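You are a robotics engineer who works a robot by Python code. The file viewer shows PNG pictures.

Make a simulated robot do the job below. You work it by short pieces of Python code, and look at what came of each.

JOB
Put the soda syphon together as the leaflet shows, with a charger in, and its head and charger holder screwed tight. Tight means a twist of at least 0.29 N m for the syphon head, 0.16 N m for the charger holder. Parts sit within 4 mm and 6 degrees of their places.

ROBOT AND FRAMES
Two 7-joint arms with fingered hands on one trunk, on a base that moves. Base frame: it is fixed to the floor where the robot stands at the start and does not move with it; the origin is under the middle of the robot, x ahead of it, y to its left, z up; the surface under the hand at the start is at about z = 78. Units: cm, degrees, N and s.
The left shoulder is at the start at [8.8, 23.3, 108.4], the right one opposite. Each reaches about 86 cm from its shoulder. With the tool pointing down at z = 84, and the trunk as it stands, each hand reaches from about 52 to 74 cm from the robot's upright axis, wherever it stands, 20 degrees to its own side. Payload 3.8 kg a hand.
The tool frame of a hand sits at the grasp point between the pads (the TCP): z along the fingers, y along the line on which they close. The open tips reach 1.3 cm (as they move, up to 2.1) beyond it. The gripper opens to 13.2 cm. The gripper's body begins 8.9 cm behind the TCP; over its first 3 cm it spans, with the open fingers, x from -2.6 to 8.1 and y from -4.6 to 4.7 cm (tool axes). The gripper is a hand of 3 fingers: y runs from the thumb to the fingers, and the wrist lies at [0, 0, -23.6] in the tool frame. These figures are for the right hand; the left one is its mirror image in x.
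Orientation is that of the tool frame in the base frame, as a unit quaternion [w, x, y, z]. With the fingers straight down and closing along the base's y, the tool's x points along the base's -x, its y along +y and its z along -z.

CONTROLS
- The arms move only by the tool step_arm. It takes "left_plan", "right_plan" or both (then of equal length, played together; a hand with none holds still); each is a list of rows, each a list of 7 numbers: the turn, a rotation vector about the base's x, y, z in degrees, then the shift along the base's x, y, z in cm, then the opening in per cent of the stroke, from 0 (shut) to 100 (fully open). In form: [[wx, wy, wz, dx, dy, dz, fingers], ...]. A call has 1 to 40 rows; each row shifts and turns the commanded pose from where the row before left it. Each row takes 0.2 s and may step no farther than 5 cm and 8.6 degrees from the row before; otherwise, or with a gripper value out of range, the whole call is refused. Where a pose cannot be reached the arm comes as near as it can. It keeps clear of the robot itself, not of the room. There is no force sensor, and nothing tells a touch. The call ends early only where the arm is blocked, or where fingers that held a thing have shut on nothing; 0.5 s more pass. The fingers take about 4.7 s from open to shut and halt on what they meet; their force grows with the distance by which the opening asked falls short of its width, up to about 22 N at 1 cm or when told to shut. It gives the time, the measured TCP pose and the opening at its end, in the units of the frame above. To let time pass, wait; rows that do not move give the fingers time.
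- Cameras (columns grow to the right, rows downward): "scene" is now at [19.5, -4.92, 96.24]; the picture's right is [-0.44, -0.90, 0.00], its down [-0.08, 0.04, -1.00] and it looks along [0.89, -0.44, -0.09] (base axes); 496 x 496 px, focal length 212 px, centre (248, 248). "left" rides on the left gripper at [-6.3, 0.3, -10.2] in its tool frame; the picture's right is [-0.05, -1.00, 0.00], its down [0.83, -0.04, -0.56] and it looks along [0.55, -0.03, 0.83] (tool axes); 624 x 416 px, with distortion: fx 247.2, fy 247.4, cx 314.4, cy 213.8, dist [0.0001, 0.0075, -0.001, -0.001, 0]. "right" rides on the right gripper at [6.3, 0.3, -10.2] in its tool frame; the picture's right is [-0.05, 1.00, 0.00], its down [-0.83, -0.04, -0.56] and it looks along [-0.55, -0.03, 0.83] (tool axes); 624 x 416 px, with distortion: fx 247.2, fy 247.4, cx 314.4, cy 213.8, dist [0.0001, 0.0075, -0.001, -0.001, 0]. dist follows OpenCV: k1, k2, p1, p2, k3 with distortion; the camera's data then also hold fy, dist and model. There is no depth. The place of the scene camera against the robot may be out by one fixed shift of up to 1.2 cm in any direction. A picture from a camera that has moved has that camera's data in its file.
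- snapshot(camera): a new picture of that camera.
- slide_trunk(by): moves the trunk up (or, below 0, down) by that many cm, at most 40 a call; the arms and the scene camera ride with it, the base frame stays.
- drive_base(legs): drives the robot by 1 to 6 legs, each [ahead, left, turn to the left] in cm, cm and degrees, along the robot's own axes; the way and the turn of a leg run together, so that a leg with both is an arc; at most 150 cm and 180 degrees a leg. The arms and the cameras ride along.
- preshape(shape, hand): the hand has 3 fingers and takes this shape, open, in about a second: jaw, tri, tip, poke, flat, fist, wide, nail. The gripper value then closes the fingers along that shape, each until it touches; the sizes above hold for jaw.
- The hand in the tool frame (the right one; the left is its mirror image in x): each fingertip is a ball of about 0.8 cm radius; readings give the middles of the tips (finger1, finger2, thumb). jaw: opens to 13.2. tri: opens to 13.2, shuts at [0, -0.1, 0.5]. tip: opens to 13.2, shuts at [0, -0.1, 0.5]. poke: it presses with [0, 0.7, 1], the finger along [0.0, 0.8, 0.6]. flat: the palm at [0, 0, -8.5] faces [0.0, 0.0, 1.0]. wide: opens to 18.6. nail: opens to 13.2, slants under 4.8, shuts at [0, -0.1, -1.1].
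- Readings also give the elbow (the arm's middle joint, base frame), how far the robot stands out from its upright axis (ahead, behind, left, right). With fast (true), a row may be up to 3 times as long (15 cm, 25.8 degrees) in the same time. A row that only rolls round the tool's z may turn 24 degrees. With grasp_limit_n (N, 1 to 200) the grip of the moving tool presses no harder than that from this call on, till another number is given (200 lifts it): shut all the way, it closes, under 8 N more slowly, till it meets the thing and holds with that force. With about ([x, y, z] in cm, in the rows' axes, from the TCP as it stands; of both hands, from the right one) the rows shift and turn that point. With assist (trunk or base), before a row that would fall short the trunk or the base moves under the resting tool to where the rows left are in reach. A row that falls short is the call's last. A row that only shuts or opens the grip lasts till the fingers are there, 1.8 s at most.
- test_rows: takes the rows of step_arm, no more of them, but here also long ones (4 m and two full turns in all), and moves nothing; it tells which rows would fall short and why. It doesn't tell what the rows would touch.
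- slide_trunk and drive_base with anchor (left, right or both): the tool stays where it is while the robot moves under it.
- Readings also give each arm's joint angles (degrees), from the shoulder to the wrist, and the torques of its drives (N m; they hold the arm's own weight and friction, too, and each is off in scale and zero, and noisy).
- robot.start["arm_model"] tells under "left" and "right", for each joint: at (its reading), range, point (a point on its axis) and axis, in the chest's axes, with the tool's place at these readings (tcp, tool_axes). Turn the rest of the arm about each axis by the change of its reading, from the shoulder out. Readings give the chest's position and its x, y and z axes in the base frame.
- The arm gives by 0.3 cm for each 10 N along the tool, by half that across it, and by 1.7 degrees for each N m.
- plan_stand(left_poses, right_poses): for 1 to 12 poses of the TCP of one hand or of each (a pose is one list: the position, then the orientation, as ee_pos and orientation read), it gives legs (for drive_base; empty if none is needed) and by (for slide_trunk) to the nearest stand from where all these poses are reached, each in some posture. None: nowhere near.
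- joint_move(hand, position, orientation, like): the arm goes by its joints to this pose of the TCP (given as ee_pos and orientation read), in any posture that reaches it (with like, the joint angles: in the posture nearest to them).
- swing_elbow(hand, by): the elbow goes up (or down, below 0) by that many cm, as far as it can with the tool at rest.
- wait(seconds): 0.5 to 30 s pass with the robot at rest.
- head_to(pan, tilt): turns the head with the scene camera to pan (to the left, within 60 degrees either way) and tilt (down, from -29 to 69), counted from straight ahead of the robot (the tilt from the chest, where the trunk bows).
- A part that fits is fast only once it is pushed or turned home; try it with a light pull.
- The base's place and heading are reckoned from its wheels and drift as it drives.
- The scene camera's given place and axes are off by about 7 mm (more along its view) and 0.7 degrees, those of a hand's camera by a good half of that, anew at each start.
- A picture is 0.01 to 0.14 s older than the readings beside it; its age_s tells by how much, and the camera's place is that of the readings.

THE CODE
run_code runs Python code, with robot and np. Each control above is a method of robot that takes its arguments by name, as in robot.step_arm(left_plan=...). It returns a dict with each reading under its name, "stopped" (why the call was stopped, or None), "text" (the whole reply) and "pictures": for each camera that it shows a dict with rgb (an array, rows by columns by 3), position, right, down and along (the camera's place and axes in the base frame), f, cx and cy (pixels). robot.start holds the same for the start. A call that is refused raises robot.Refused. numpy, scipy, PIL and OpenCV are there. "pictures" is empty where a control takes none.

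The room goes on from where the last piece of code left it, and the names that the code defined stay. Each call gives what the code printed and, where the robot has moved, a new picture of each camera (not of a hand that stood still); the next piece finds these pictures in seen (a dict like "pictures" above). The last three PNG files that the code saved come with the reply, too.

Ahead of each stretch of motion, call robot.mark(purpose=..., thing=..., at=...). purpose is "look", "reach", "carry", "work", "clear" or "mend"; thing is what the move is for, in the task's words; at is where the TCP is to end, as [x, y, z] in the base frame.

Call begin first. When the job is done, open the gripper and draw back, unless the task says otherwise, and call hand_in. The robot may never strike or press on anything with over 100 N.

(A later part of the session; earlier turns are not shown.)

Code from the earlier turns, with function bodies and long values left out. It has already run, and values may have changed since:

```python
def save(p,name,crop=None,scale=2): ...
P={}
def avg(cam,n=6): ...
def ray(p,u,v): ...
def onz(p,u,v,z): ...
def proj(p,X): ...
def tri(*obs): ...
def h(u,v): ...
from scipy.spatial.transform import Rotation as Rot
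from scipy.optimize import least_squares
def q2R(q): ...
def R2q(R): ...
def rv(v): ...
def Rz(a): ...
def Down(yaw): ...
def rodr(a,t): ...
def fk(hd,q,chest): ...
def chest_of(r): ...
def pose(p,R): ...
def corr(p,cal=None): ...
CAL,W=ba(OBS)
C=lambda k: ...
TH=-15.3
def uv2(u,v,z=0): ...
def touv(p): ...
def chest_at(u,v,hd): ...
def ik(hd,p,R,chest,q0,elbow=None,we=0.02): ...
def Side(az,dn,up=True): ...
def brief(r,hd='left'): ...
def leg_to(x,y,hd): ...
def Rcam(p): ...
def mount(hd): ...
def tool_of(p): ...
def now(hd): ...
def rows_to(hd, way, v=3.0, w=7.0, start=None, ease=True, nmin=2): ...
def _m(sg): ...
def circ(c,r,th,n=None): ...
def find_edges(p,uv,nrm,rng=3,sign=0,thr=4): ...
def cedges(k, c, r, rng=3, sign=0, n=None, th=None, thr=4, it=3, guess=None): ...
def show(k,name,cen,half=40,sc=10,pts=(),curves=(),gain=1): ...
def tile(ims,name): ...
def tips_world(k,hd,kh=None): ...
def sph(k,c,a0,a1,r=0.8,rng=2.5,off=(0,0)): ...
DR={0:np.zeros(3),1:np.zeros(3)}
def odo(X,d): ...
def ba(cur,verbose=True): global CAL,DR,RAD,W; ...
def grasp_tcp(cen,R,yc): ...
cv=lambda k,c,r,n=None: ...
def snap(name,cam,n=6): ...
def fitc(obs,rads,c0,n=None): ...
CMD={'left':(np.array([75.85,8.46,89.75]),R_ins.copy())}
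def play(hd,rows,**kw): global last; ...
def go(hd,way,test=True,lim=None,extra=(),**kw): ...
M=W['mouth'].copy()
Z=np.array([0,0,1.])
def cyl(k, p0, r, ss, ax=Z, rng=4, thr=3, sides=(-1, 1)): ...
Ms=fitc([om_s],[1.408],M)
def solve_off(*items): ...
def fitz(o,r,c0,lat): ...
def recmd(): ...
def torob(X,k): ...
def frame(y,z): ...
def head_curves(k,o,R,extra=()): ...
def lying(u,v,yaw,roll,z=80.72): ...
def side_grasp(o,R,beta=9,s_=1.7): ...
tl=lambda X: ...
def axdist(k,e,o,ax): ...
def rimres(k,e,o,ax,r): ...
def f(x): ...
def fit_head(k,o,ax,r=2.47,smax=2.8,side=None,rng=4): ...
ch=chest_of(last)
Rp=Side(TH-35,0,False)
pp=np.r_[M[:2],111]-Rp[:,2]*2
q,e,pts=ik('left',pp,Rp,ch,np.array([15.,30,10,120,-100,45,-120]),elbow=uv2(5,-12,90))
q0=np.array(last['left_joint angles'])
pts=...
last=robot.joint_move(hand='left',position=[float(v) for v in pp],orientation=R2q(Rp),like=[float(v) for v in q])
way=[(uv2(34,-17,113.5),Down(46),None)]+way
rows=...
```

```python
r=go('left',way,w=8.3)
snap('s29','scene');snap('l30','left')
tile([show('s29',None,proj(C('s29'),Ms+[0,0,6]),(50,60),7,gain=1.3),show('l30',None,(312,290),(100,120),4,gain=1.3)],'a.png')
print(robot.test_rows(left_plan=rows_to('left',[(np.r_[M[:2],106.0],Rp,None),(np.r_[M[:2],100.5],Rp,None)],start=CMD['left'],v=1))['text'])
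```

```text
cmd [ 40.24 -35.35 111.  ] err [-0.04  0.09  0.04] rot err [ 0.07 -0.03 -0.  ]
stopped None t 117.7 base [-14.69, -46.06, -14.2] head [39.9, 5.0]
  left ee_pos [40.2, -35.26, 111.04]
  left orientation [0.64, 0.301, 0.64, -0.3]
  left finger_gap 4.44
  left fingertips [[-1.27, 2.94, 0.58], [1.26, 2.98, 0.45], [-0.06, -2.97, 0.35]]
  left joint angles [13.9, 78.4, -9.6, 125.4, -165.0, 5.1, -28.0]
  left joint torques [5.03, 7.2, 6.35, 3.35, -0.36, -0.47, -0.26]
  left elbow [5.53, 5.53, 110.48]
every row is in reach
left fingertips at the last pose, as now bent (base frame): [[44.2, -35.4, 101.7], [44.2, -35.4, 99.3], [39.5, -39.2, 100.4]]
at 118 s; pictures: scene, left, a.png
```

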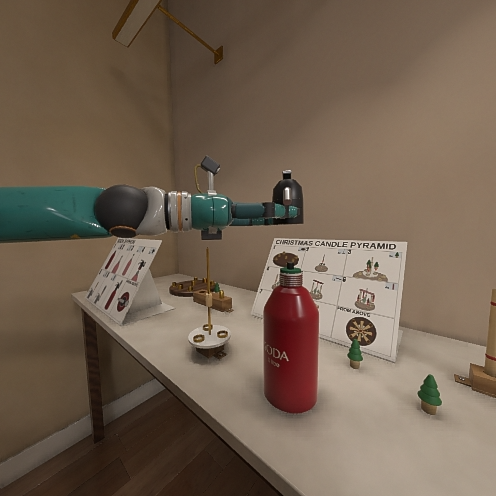

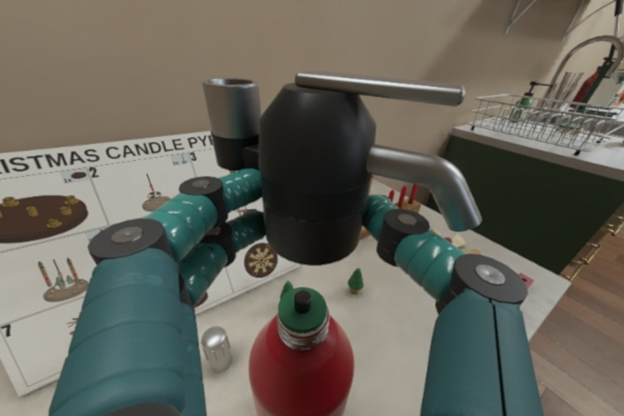

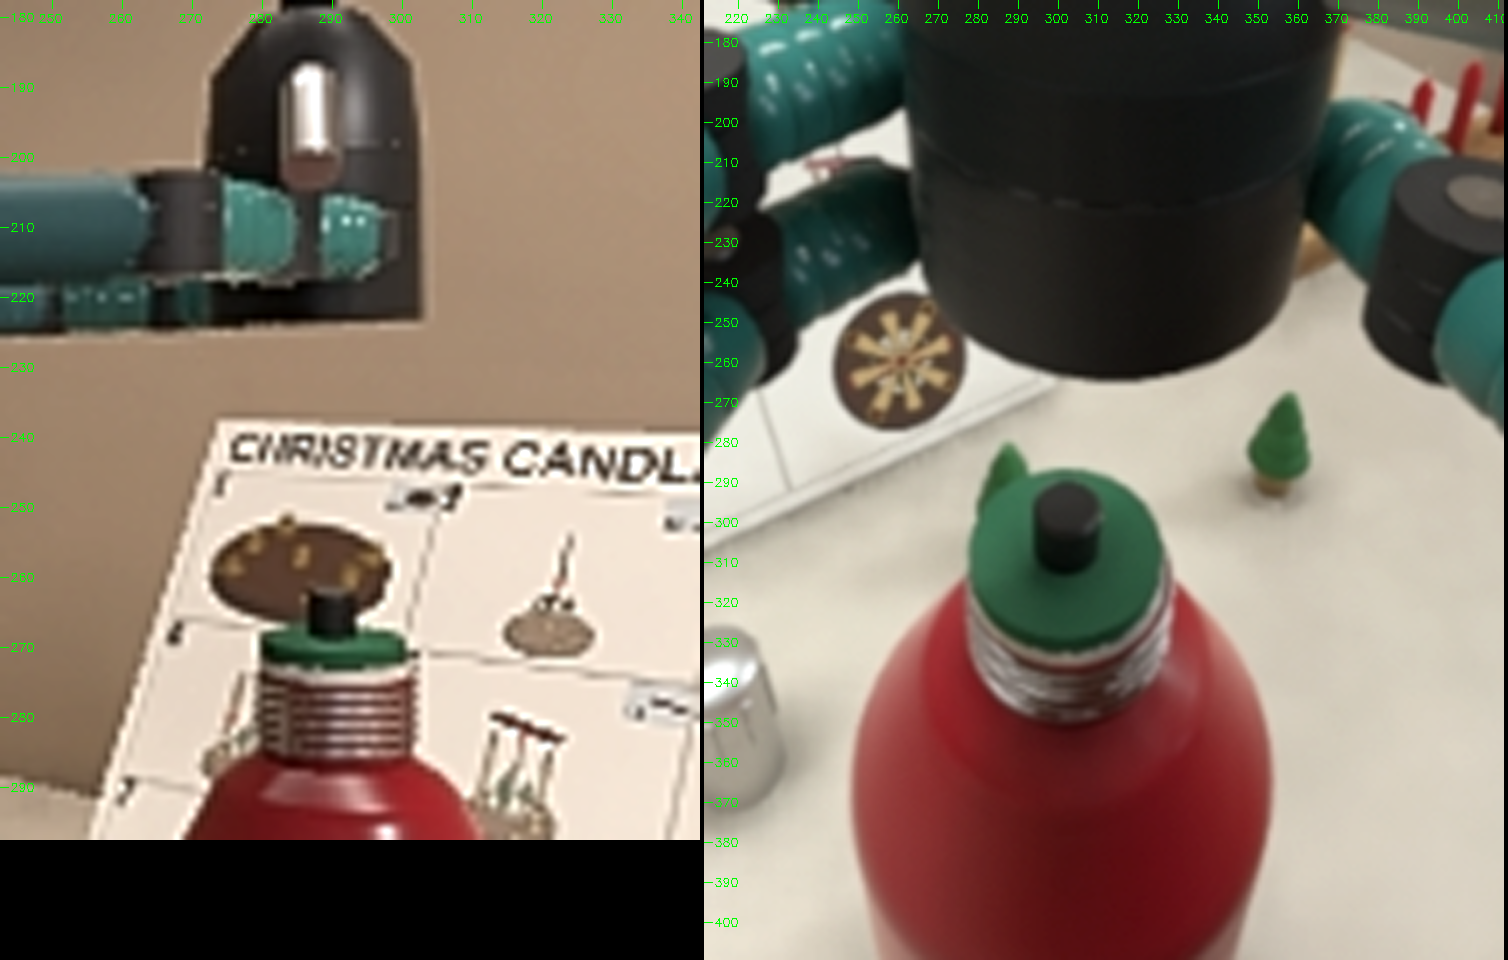

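```python
last=robot.swing_elbow(hand='left',by=-16); brief(last)
print(np.array(last['left_ee_pos'])-CMD['left'][0],now('left')[0]-CMD['left'][0])
snap('s30','scene');snap('l31','left')
sd=cedges('l31',M+[0,0,.85],1.82,rng=2.5,guess=(302,308),th=np.radians(-50+np.arange(-100,101,5.)))
Bl=fitc([sd],[1.82],M+[0,0,.85]); print('seal top',Bl, tri((C('l31'),302.3,296.3),(C('s30'),290,262.5)))
p31,R31=tool_of(P['l31'])
o5,a5,e,rim=fit_head('l31',p31+R31@[1.55,0,.4],-R31[:,0],smax=3.2,rng=3); print(o5,R31.T@(o5-p31),a5*100)
qs_=cyl('s30',o5,2.47,np.linspace(2.8,5.3,12),rng=2.5)
qb=cyl('s30',Bl,4.8,np.linspace(-19,-8,20),rng=4)
tile([show('s30',None,proj(C('s30'),Ms+[0,0,6]),(50,60),7,[qs_['e']],gain=1.3),show('l31',None,(312,250),(100,105),4,[sd['e'],e,rim],gain=1.3)],'a.png')
```

```text
stopped None t 119.9 base [-14.69, -46.06, -14.2] head [39.9, 5.0]
  left ee_pos [40.22, -35.3, 110.88]
  left orientation [0.639, 0.301, 0.641, -0.3]
  left finger_gap 4.44
  left fingertips [[-1.27, 2.94, 0.58], [1.26, 2.98, 0.45], [-0.06, -2.97, 0.35]]
  left joint angles [15.3, 41.3, 12.9, 125.6, -107.1, 40.8, -105.9]
  left joint torques [5.52, 6.11, 4.1, 7.17, -0.06, -1.28, -0.18]
  left elbow [4.48, -4.47, 93.49]
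[-0.02  0.05 -0.12] [-0.12 -0.03 -0.02]
l31 shift [-4.36  3.68] r 1.855 n 36 rms 0.17
seal top [ 41.51 -36.36 101.48] (array([ 41.48, -36.37, 102.48]), [0.04, 0.04])
l31 lat [-0.79 -0.62 -0.  ] off 0.010 at 1.8 slope 0.68 deg r 2.447 n 25/26
l31 shift [ 0.7  -1.58] r 2.396 n 35 rms 0.26
[ 40.48 -35.86 109.5 ] [ 1.48 -0.03  0.62] [-3.14  3.88 99.88]
s30 lat [ 0.26 -0.97  0.  ] off 0.170 at 4.0 slope -2.32 deg r 2.425 n 14/22
s30 lat [ 0.24 -0.97  0.  ] off 0.082 at -13.5 slope -0.02 deg r 4.790 n 40/40
at 120 s; pictures: scene, left, a.png
```

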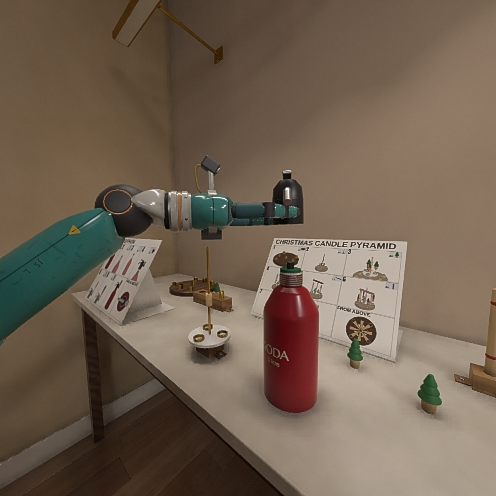

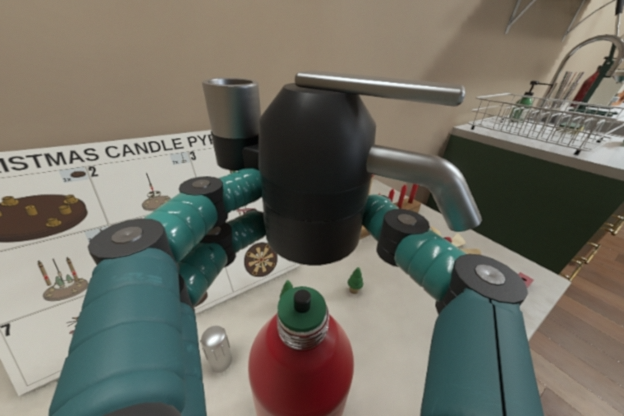

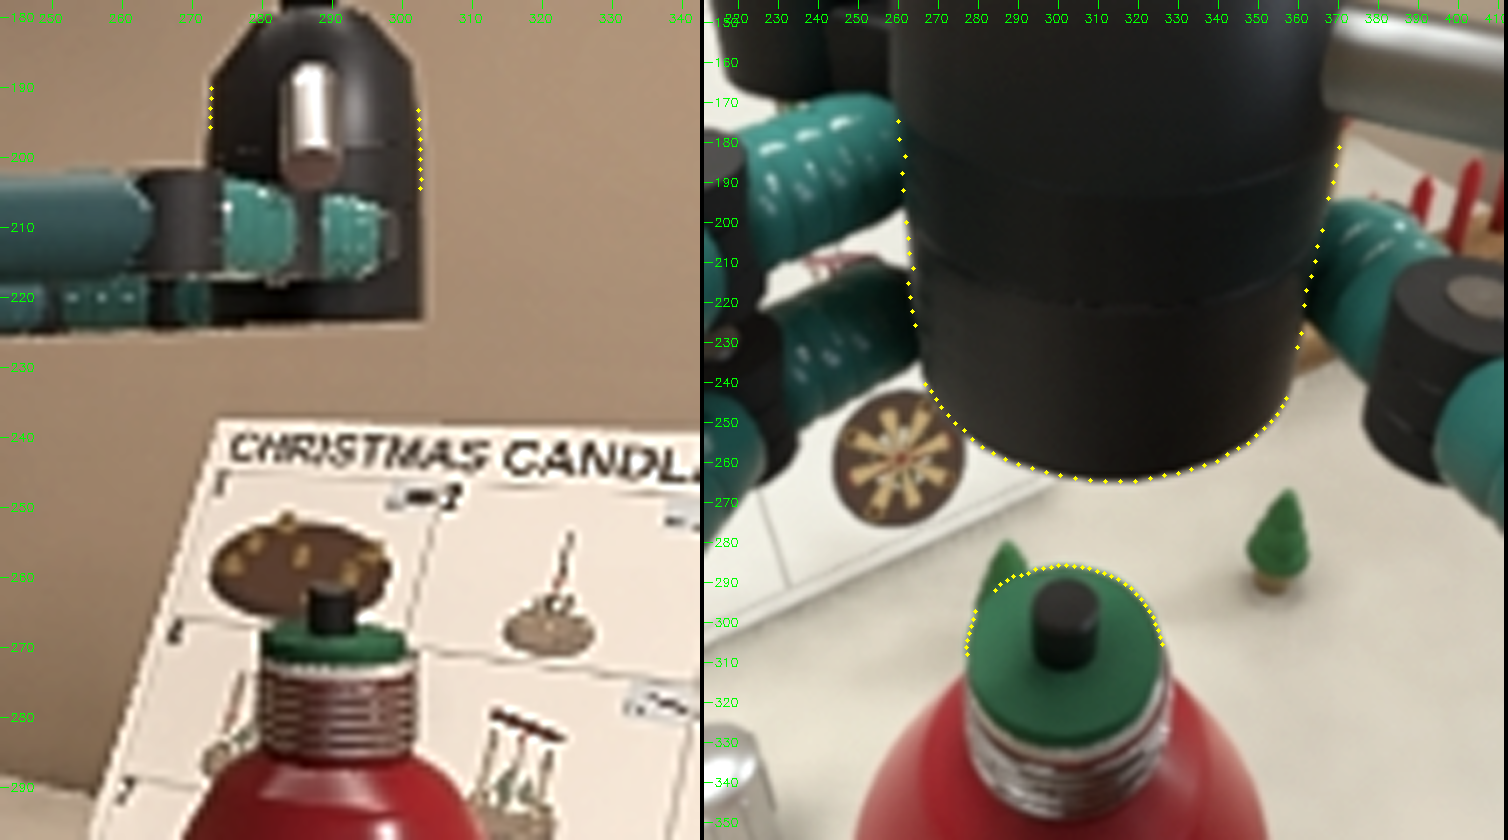

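```python
def head_pose(kl,ks,o,ax):
    el=cyl(kl,o,2.45,np.linspace(.3,3.2,14),ax=ax,rng=3,thr=2)['e']
    es=np.vstack([cyl(ks,o,2.45,np.linspace(.3,5.3,24),ax=ax,rng=3,sides=(1,))['e'],cyl(ks,o,2.45,np.linspace(3.7,5.3,10),ax=ax,rng=3,sides=(-1,))['e']])
    def f(x):
        a_=np.array([x[2],x[3],1]);a_/=np.linalg.norm(a_); oo=np.r_[x[:2],o[2]]
        return np.r_[(axdist(kl,el,oo,a_)-x[4])/.02,(axdist(ks,es,oo,a_)-x[5])/.04]
    x=least_squares(f,[o[0],o[1],ax[0],ax[1],2.45,2.45],loss='soft_l1').x; print('head',x[:2],np.degrees(x[2:4]),x[4:])
    a_=np.array([x[2],x[3],1]); return np.r_[x[:2],o[2]],a_/np.linalg.norm(a_),el,es
def bottle_xy(kl,ks,B):
    qb=cyl(ks,B,4.8,np.linspace(-19,-8,20),rng=4); qn=cyl(ks,B,2.05,np.linspace(-2.7,-1.1,12),rng=2)
    return qb,qn
oh,ah,el,es=head_pose('l31','s30',o5,a5)
B=Bl+qb['lat']*0.04
rot=np.cross(ah,Z); Rc=Rot.from_rotvec(rot).as_matrix(); print('correct by',np.degrees(rot))
p,R=CMD['left']; rel=oh-p31
tgt=p+(np.r_[B[:2],101.9]-oh)+rel-Rc@rel
go('left',[(tgt+[0,0,3],Rc@R,None),(tgt,Rc@R,None)],v=1.0,w=1)
snap('s31','scene');snap('l32','left')
oh,ah,el,es=head_pose('l32','s31',np.r_[B[:2],101.9],Z)
qb,qn=bottle_xy('l32','s31',B); ql=cyl('l32',B,2.05,np.linspace(-2.7,-1.3,12),rng=3); qL=cyl('l32',B,4.8,np.linspace(-14,-8,12),rng=5)
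print('scene: head',(oh-B)@qb['lat'],'bottle',qb['off'](-13),qn['off'](-2)); print('hand cam: head',(oh-B)@ql['lat'],'neck',ql['off'](-2),'bottle',qL['off'](-11))
tile([show('s31',None,proj(C('s31'),Ms+[0,0,3]),(35,40),11,[es,qn['e']],gain=1.3),show('l32',None,(312,250),(100,105),4,[el,ql['e']],gain=1.3)],'a.png')
```

```text
l31 lat [-0.79 -0.62 -0.  ] off -0.006 at 1.8 slope 0.41 deg r 2.471 n 26/27
s30 lat [ 0.26 -0.97  0.05] off 12.503 at 2.8 slope 0.22 deg r -9.407 n 21/24
s30 lat [ 0.26 -0.97  0.05] off 104.978 at 4.5 slope 8.16 deg r 34.542 n 10/10
head [ 40.71 -36.11] [-1.95  1.57] [2.55 2.45]
correct by [ 1.57  1.94 -0.  ]
cmd [ 41.09 -35.68 103.44] err [ 0.19  0.04 -0.08] rot err [-0.02 -0.35 -0.01]
stopped None t 122.3 base [-14.69, -46.06, -14.2] head [39.9, 5.0]
  left ee_pos [41.28, -35.64, 103.36]
  left orientation [0.627, 0.305, 0.653, -0.296]
  left finger_gap 4.44
  left fingertips [[-1.27, 2.94, 0.58], [1.26, 2.98, 0.45], [-0.06, -2.97, 0.35]]
  left joint angles [11.0, 38.4, 7.3, 119.4, -102.6, 35.2, -119.0]
  left joint torques [4.49, 5.0, 3.93, 8.05, 0.16, -1.15, -0.21]
  left elbow [1.92, -4.92, 91.99]
l32 lat [-0.8 -0.6  0. ] off -0.031 at 1.8 slope -1.86 deg r 2.357 n 15/22
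s31 lat [ 0.24 -0.97  0.  ] off 73.363 at 2.8 slope -0.82 deg r -33.032 n 19/24
s31 lat [ 0.24 -0.97  0.  ] off 2.113 at 4.5 slope 5.46 deg r 4.533 n 9/10
head [ 41.49 -36.46] [2.15 0.85] [2.36 2.47]
s31 lat [ 0.24 -0.97  0.  ] off 0.033 at -13.5 slope -0.15 deg r 4.793 n 40/40
s31 lat [ 0.24 -0.97  0.  ] off 0.024 at -1.9 slope 2.87 deg r 1.990 n 20/24
l32 lat [-0.8 -0.6  0. ] off -0.060 at -2.0 slope -2.64 deg r 2.031 n 10/18
l32 lat [-0.8 -0.6  0. ] off 0.387 at -11.0 slope -10.06 deg r 4.529 n 5/7
scene: head 0.05115111907025735 bottle 0.03174995053505807 0.018580117344881353
hand cam: head 0.05271133842241828 neck -0.05973641050292645 bottle 0.3865015610255177
at 122 s; pictures: scene, left, a.png
```

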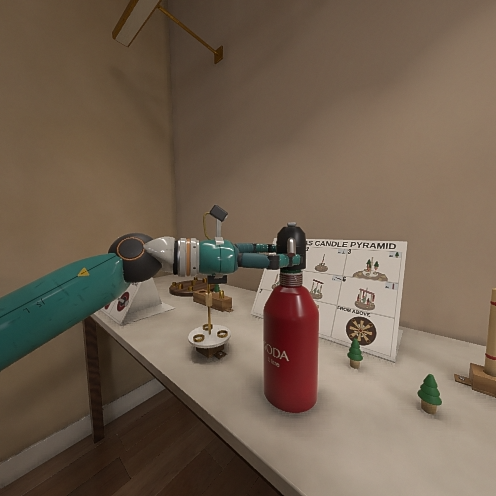

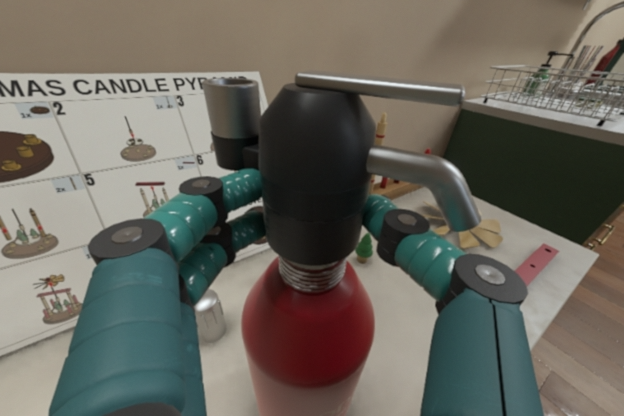

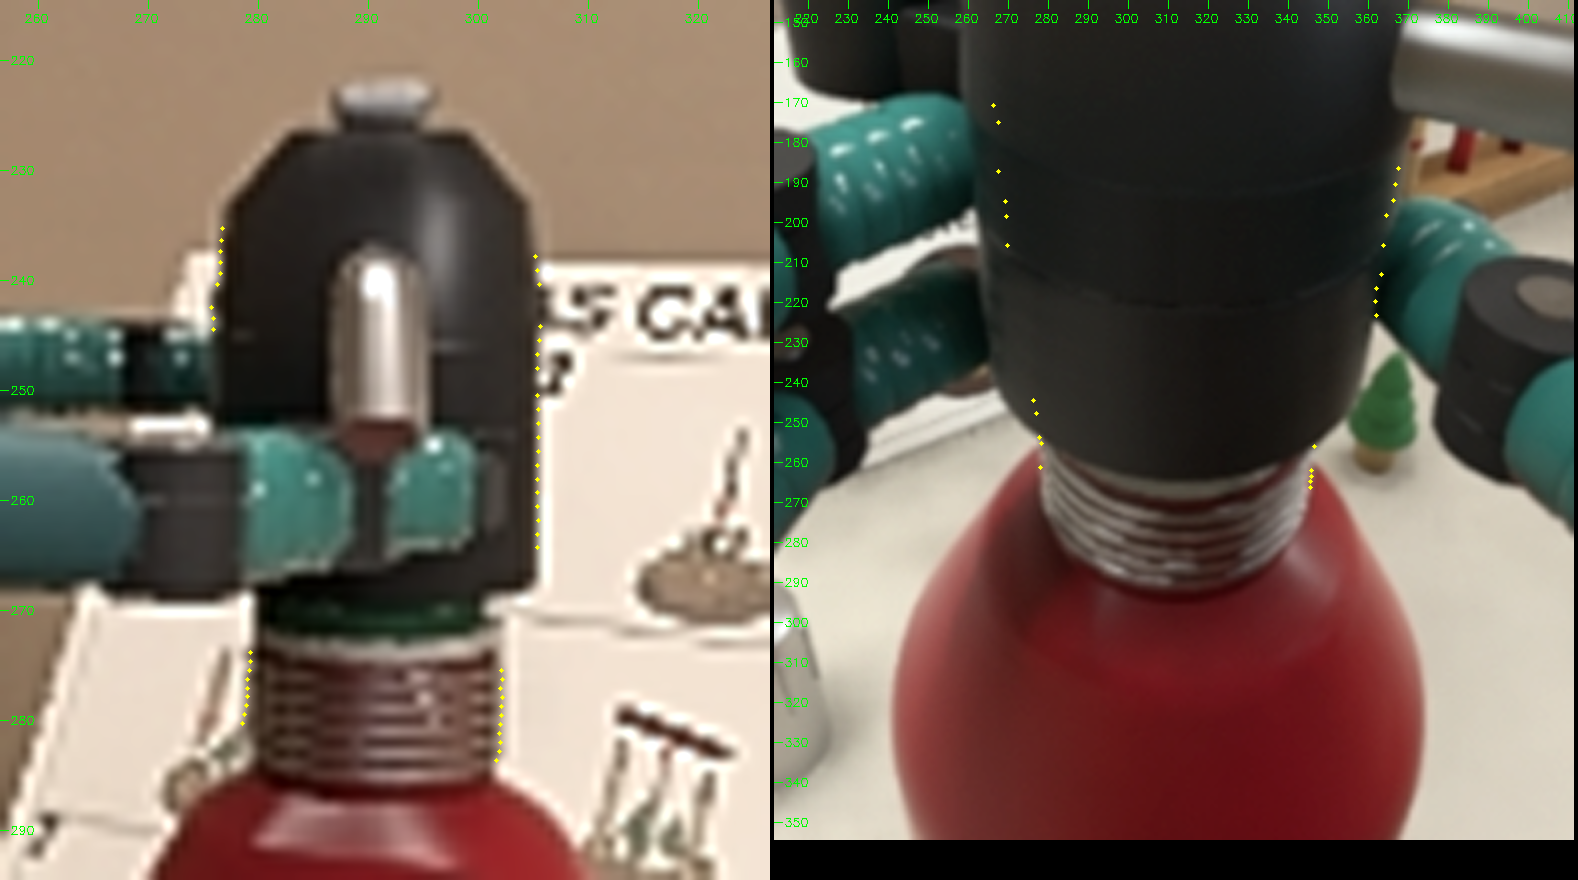

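```python
def wrench(hd,r,r0):
    q=np.array(r[hd+'_joint angles']); p,R,pts,axs=fk(hd,q,chest_of(r))
    J=np.array([np.r_[np.cross(a_,(p-c)/100),a_] for c,a_ in zip(pts,axs)])
    dt=np.array(r[hd+'_joint torques'])-np.array(r0[hd+'_joint torques']); w=1/np.array([.4,.4,.3,.4,.06,.06,.04])
    A=np.vstack([J*w[:,None],np.diag([.02,.02,.02,3,3,1])])
    return np.linalg.lstsq(A,np.r_[dt*w,np.zeros(6)],rcond=None)[0]
r0_=last
p=CMD['left'][0]+C('l32')['right']*np.array([1,1,0])*0.06
for dz in [0.9,1.3,1.7,2.1]:
    play('left',rows_to('left',[(p-[0,0,dz],None,None)],start=CMD['left'],v=0.25,ease=False))
    w=wrench('left',last,r0_); print(dz,w,last['left_joint torques'])
    if w[2]<-3 or last['stopped']: break
snap('s32','scene');snap('l33','left')
tile([show('s32',None,proj(C('s32'),Ms+[0,0,3]),(35,40),11,gain=1.3),show('l33',None,(312,230),(100,105),4,gain=1.3)],'a.png')
```

```text
cmd [ 41.05 -35.72 102.54] err [ 0.07 -0.04  0.03] rot err [-0.06 -0.24  0.1 ]
0.9 [-0.21  0.38 -0.46 -0.13 -0.2  -0.17] [4.35, 4.9, 3.85, 8.0, 0.22, -1.18, -0.29]
cmd [ 41.05 -35.72 102.14] err [0.09 0.06 0.04] rot err [-0.06 -0.24  0.1 ]
1.3 [-0.17  0.34 -0.47 -0.07 -0.13 -0.15] [4.33, 4.78, 3.89, 7.97, 0.18, -1.1, -0.28]
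cmd [ 41.05 -35.72 101.74] err [ 0.07 -0.14 -0.14] rot err [ 0.05 -0.2  -0.01]
1.7 [-2.99 -0.06  1.4   0.13  0.18  0.68] [4.47, 4.88, 4.25, 8.97, 0.18, -1.29, -0.12]
cmd [ 41.05 -35.72 101.34] err [ 0.02 -0.15  0.21] rot err [-0.08 -0.68  0.06]
2.1 [ 2.97 -0.28 -5.98 -0.21 -0.02 -0.66] [2.29, 4.6, 2.14, 5.46, -0.05, -0.05, -0.12]
at 126 s; pictures: scene, left, a.png
```

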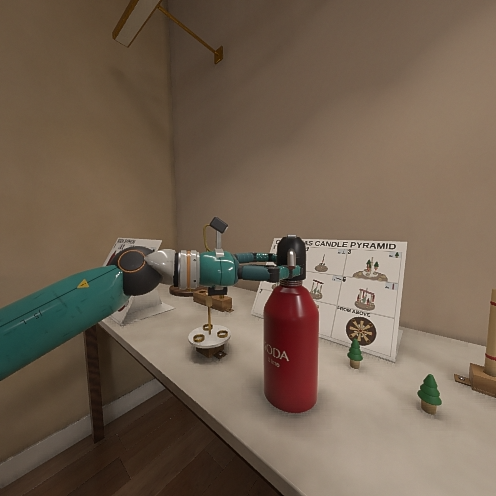

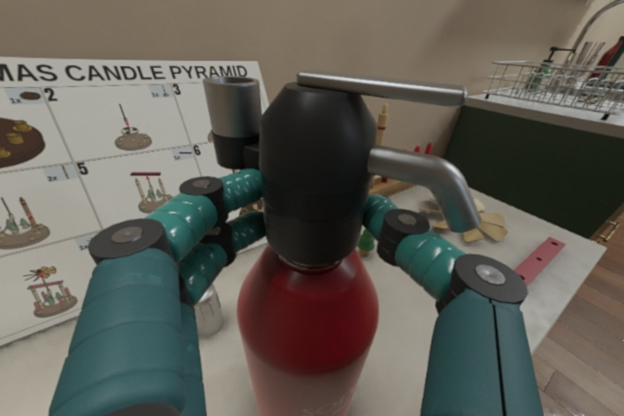

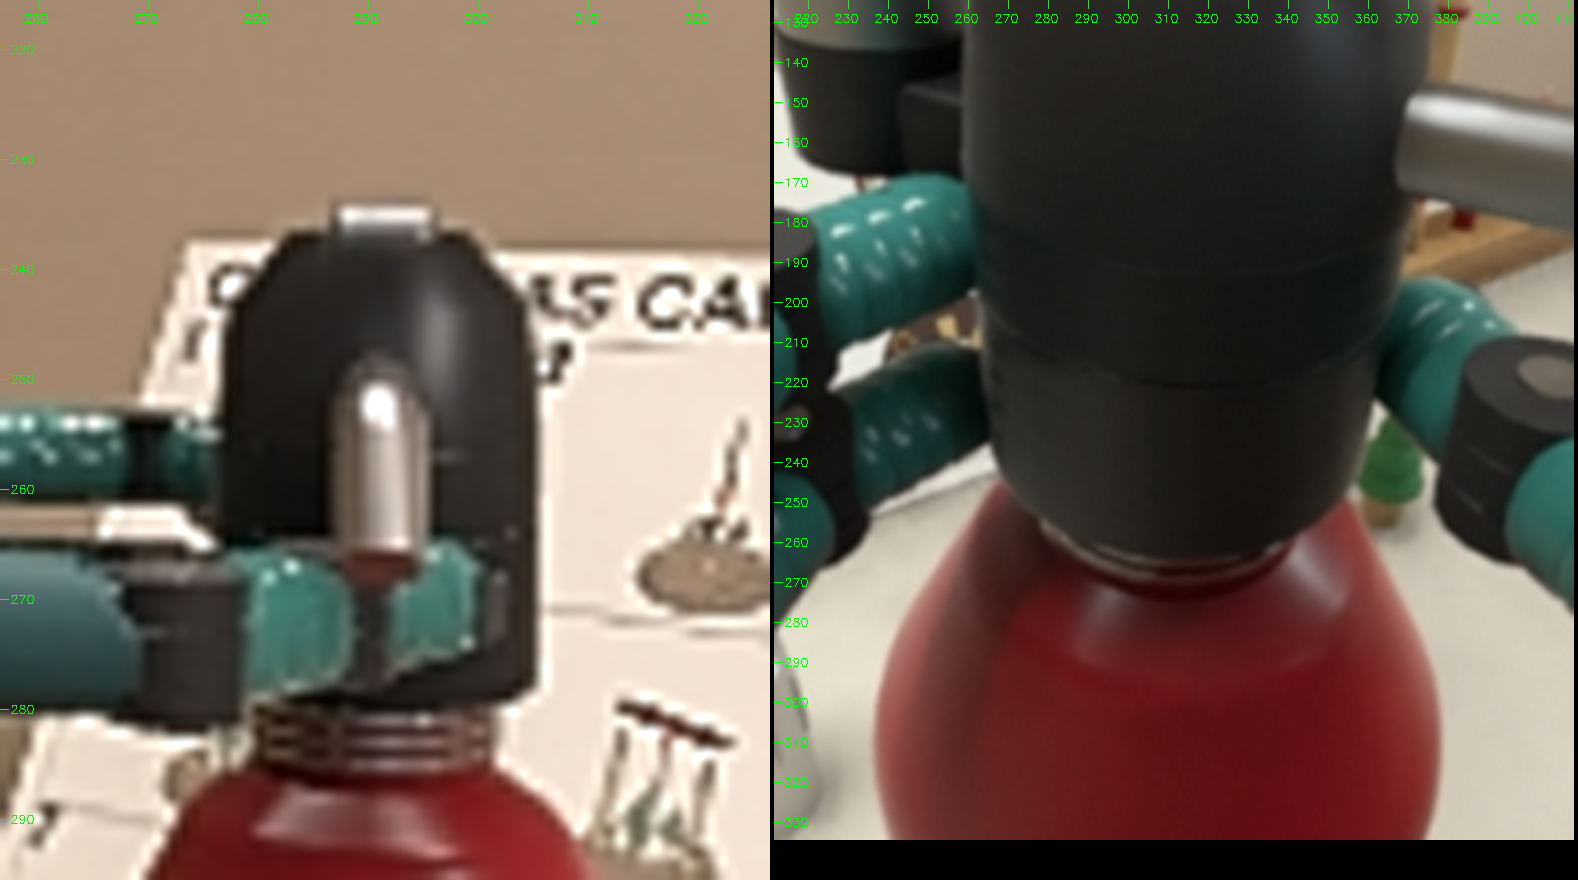

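```python
p,R=CMD['left']
robot.mark(purpose='clear',thing='syphon head',at=[float(v) for v in p-R[:,2]*8])
play('left',[[0,0,0,0,0,0.15,0],[0,0,0,0,0,0,45]])
snap('l34','left');snap('s33','scene')
print(last['left_finger_gap'])
tile([show('s33',None,proj(C('s33'),Ms+[0,0,3]),(35,40),10,gain=1.3),show('l34',None,(340,200),(150,130),3,gain=1.3)],'a.png')
```

```text
cmd [ 41.05 -35.72 101.49] err [ 0.13 -0.02  0.06] rot err [-0.06 -0.24  0.1 ]
5.81
at 127 s; pictures: scene, left, a.png
```

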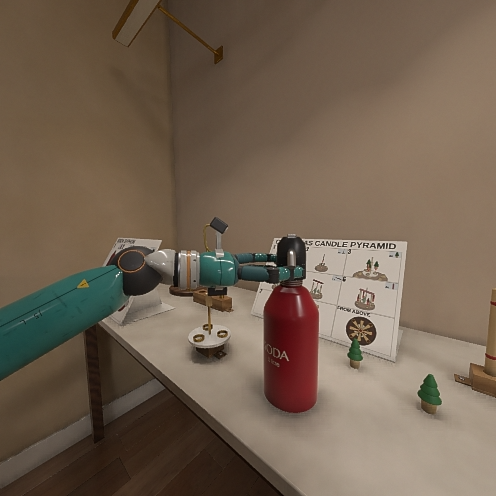

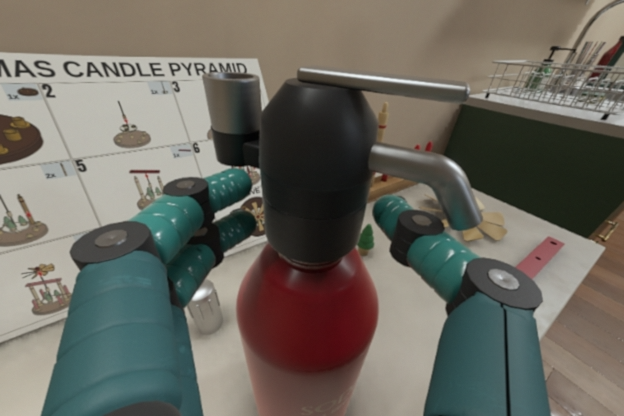

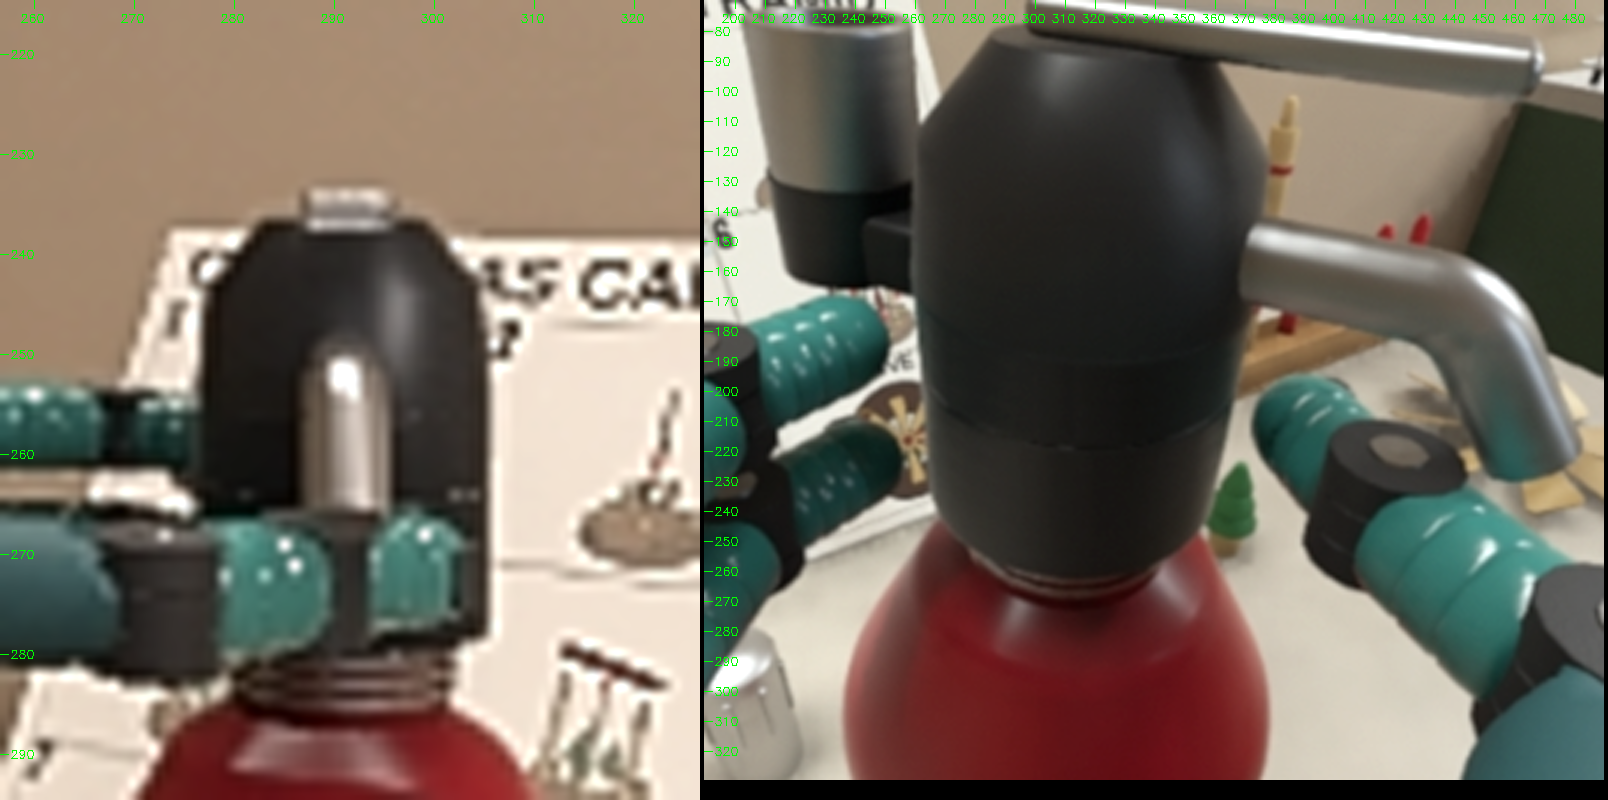

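```python
p,R=CMD['left']
r=go('left',[(p-R[:,2]*7,None,None)],v=1.0)
Rmid=Side(TH-35,20,False)
r=go('left',[(p-R[:,2]*10+[0,0,8],Rmid,50),(uv2(40,-22,115),Down(TH-20),55),(uv2(41,-30,116),Down(28),60)],v=2.5,w=8)
if r and not r['stopped']:
    print(touv(last['left_elbow']))
```

```text
cmd [ 36.58 -30.34 101.79] err [ 0.08  0.02 -0.08] rot err [ 0.02 -0.28  0.17]
stopped None t 129.5 base [-14.69, -46.07, -14.2] head [39.9, 5.0]
  left ee_pos [36.66, -30.32, 101.71]
  left orientation [0.627, 0.304, 0.654, -0.295]
  left finger_gap 5.85
  left fingertips [[-1.18, 3.7, 0.42], [1.2, 3.72, 0.5], [0.04, -3.89, 0.34]]
  left joint angles [-1.8, 39.4, 15.2, 123.4, -87.6, 35.5, -132.0]
  left joint torques [2.02, 5.51, 3.83, 7.43, 0.22, -0.61, -0.29]
  left elbow [-4.91, -2.02, 92.83]
cmd [ 31.63 -39.76 116.  ] err [-0.1  -0.11  0.05] rot err [ 0.25 -0.06  0.02]
stopped None t 134.8 base [-14.69, -46.06, -14.2] head [39.9, 5.0]
  left ee_pos [31.53, -39.87, 116.05]
  left orientation [0.001, -0.242, 0.97, 0.002]
  left finger_gap 7.77
  left fingertips [[-1.29, 4.79, 0.54], [1.29, 4.71, 0.53], [0.03, -4.91, 0.41]]
  left joint angles [112.9, 65.2, -71.1, 98.0, -66.4, 102.6, 13.1]
  left joint torques [9.81, 1.41, 5.01, -2.13, -0.19, 0.12, -0.2]
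  left elbow [21.43, -12.78, 132.13]
[ 24.04  -6.67 132.13]
at 135 s; pictures: scene, left
```

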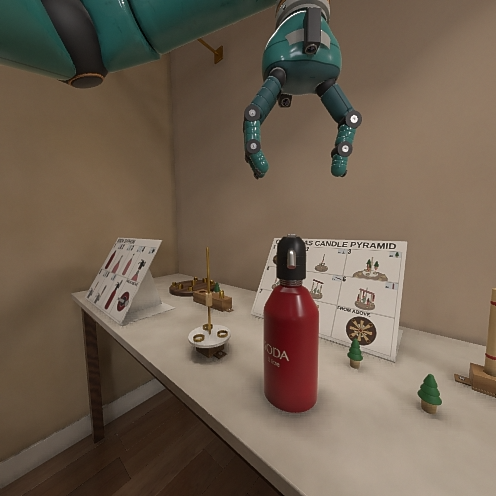

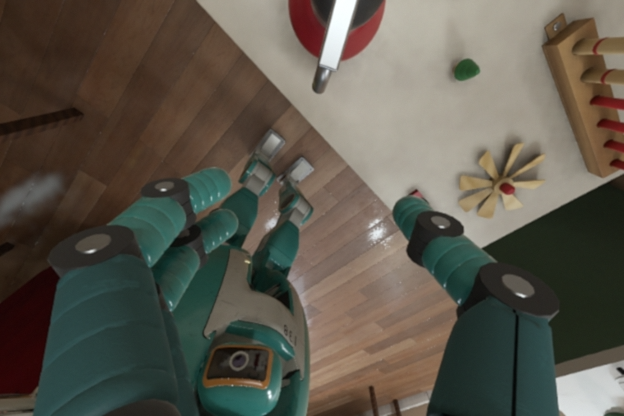

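```python
robot.mark(purpose='reach',thing='syphon head',at=[41.6,-36.6,104])
last=robot.drive_base(legs=[leg_to(*uv2(10,-14)[:2],TH-15)]); brief(last); brief(last,'right')
CUR=5; DR[5]=np.zeros(3); recmd()
last=robot.head_to(pan=2,tilt=15)
snap('s34','scene');snap('l35','left');snap('r3','right')
show('s34','a.png',(248,248),248,2,[proj(C('s34'),[W[n] for n in ['xTR','xBL','xTL','t1','t2','holder']]+[Ms+[0,0,6]])])
save(P['l35'],'b.png')
```

```text
stopped None t 138.6 base [6.28, -16.08, -30.8] head [39.9, 5.0]
  left ee_pos [52.68, -22.98, 116.01]
  left orientation [0.002, -0.097, 0.995, 0.002]
  left finger_gap 7.77
  left fingertips [[-1.29, 4.79, 0.54], [1.29, 4.71, 0.53], [0.03, -4.91, 0.41]]
  left joint angles [112.8, 65.3, -71.1, 98.0, -66.4, 102.6, 13.0]
  left joint torques [9.63, 1.53, 5.07, -1.65, -0.26, 0.13, -0.18]
  left elbow [50.71, 5.75, 132.14]
stopped None t 138.6 base [6.28, -16.08, -30.8] head [39.9, 5.0]
  right ee_pos [8.32, -68.7, 116.45]
  right orientation [-0.001, 0.265, 0.964, 0.001]
  right finger_gap 13.19
  right fingertips [[1.16, 7.42, 0.45], [-1.21, 7.4, 0.49], [0.02, -7.46, 0.31]]
  right joint angles [-23.4, 105.6, 63.2, 107.9, -64.1, 112.2, 119.2]
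  right joint torques [5.05, 8.84, 5.47, -1.65, 0.06, 0.0, 0.03]
  right elbow [-18.58, -64.94, 127.65]
at 140 s; pictures: scene, right, left, a.png, b.png
```

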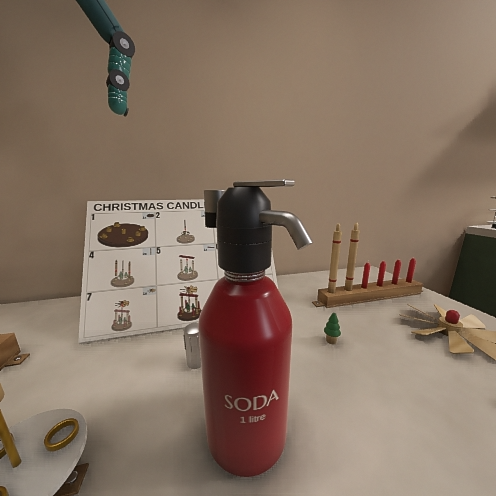

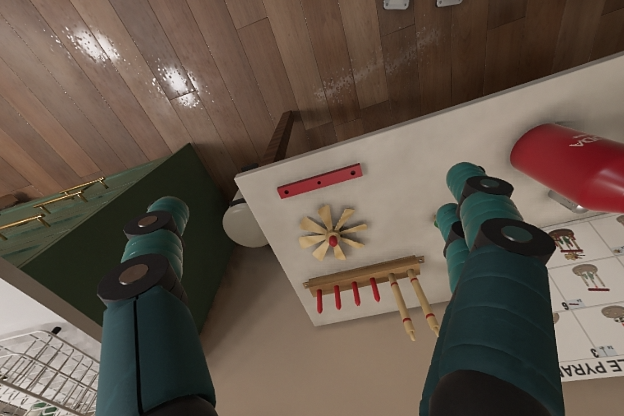

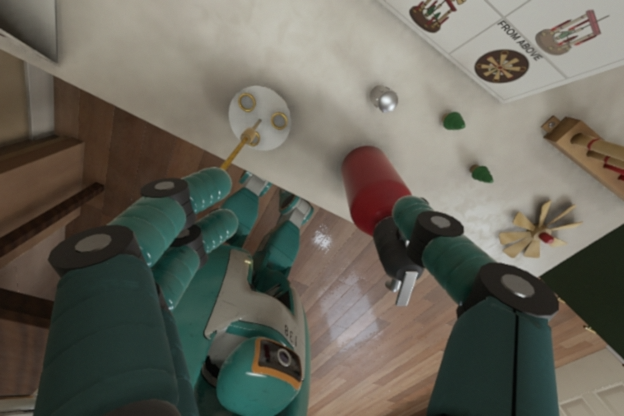

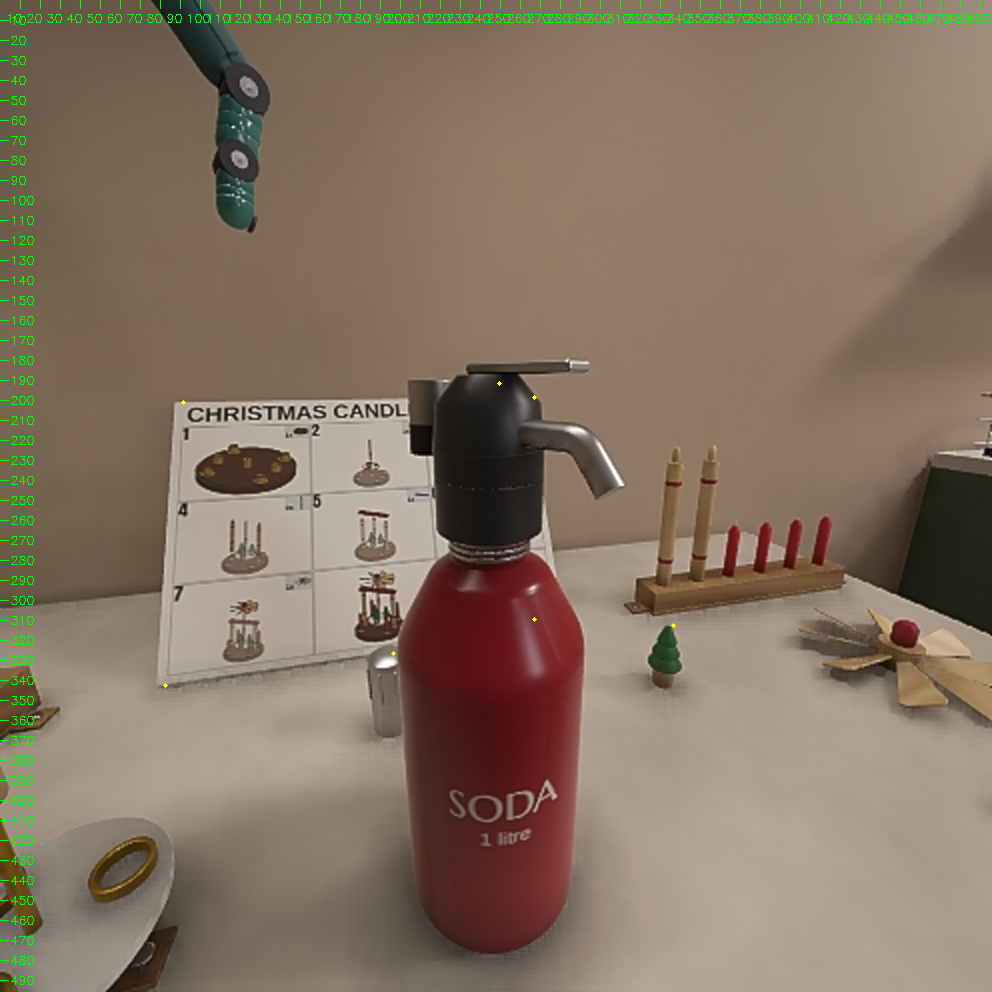

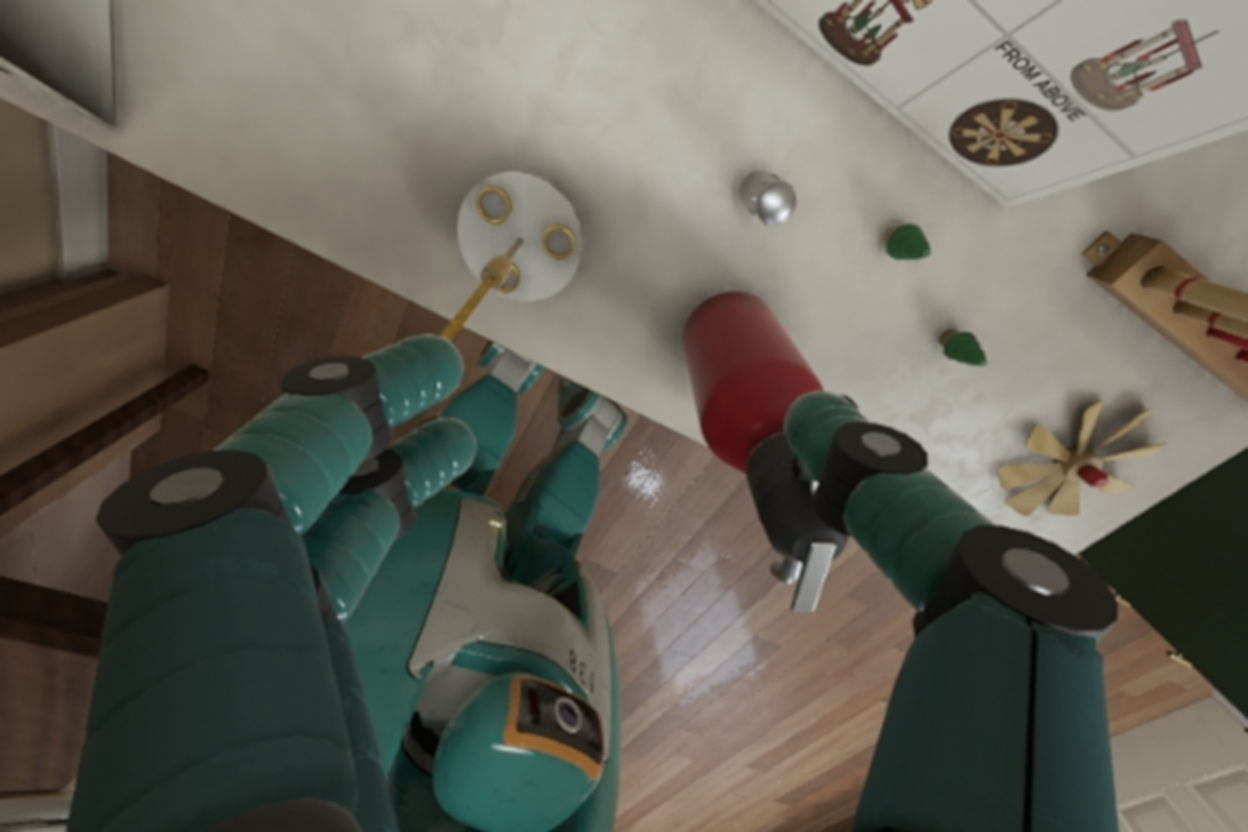

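```python
B=np.array([41.8,-36.4,100.66])
for i in range(2):
    q1=cyl('s34',B,4.8,np.linspace(-19,-8,20),rng=5);q2=cyl('l35',B,4.8,np.linspace(-21,-10,20),rng=5);q3=cyl('r3',B,4.8,np.linspace(-21,-11,20),rng=6)
    B=B+solve_off((q1,-14),(q2,-15),(q3,-16)); print(B)
lv=tri((C('s34'),*h(579,365)),(C('l35'),*h(803,611))); print(lv,np.degrees(np.arctan2(*(lv[0]-B)[1::-1])))
for az in [30,45]:
  for up in [False,True]:
    Rr=Side(az,15,up); gr=grasp_tcp(np.r_[B[:2],89.5],Rr,0)
    mid=Down(az if not up else az-100)
    way=[(gr-Rr[:,2]*22+[0,0,10],Side(az,55,up) if not up else Down(az-120),100),(gr-Rr[:,2]*10,Rr,100),(gr,Rr,100)]
    rows=rows_to('right',way,start=CMD['right'],w=8.3); print(az,up,len(rows),robot.test_rows(right_plan=rows[:40])['text'])
```

```text
s34 lat [-0.47 -0.88  0.  ] off 0.097 at -13.5 slope 0.25 deg r 4.850 n 35/40
l35 lat [-0.65  0.76  0.  ] off 0.014 at -15.5 slope -0.20 deg r 4.816 n 39/40
r3 lat [ 0.59 -0.81  0.  ] off 0.018 at -16.0 slope -1.16 deg r 4.754 n 23/39
[ 41.72 -36.47 100.66]
s34 lat [-0.47 -0.88  0.  ] off 0.011 at -13.5 slope 0.39 deg r 4.826 n 35/40
l35 lat [-0.65  0.76  0.  ] off 0.007 at -15.5 slope -0.11 deg r 4.841 n 38/40
r3 lat [ 0.59 -0.81  0.  ] off 0.007 at -16.0 slope -1.01 deg r 4.752 n 25/37
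[ 41.71 -36.47 100.66]
(array([ 36.97, -37.73, 107.29]), [0.02, 0.02]) -165.17725484613348
30 False 21 right hand would fall short: row 12, 14, 15, 16, 17, 18, 19, 20 (row 12: joint 1, 4 at its end (1 is at the shoulder); short by 1.0 cm and 2.0 degrees; another posture of the arm reaches the last pose; with assist the robot looks for a place from which the rows are in reach)
right fingertips at the last pose, as now bent (base frame): [[37.9, -30.2, 88.3], [38.4, -29.9, 90.7], [45.5, -43.0, 89.5]]
30 True 26 right hand would fall short: row 8, 9, 10, 11, 23, 24, 25, 26 (row 8: joint 2, 7 at its end (1 is at the shoulder); short by 1.6 cm and 4.0 degrees; another posture of the arm reaches the last pose; with assist the robot looks for a place from which the rows are in reach)
right fingertips at the last pose, as now bent (base frame): [[45.8, -42.7, 90.7], [45.2, -43.0, 88.3], [38.0, -30.0, 89.5]]
45 False 22 right hand would fall short: row 17, 18, 19, 20, 21, 22 (row 17: joint 1, 2 at its end (1 is at the shoulder); short by 1.7 cm and 4.0 degrees; another posture of the arm reaches the last pose; with assist the robot looks for a place from which the rows are in reach)
right fingertips at the last pose, as now bent (base frame): [[36.3, -31.4, 88.3], [36.8, -31.0, 90.7], [47.0, -41.8, 89.5]]
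45 True 26 right hand would fall short: row 9, 10, 21, 22, 23, 24, 25, 26 (row 9: joint 2, 7 at its end (1 is at the shoulder); short by 0.7 cm and 1.0 degrees; another posture of the arm reaches the last pose; with assist the robot looks for a place from which the rows are in reach)
right fingertips at the last pose, as now bent (base frame): [[47.3, -41.4, 90.6], [46.8, -41.9, 88.3], [36.4, -31.2, 89.5]]
at 140 s; pictures: scene
```

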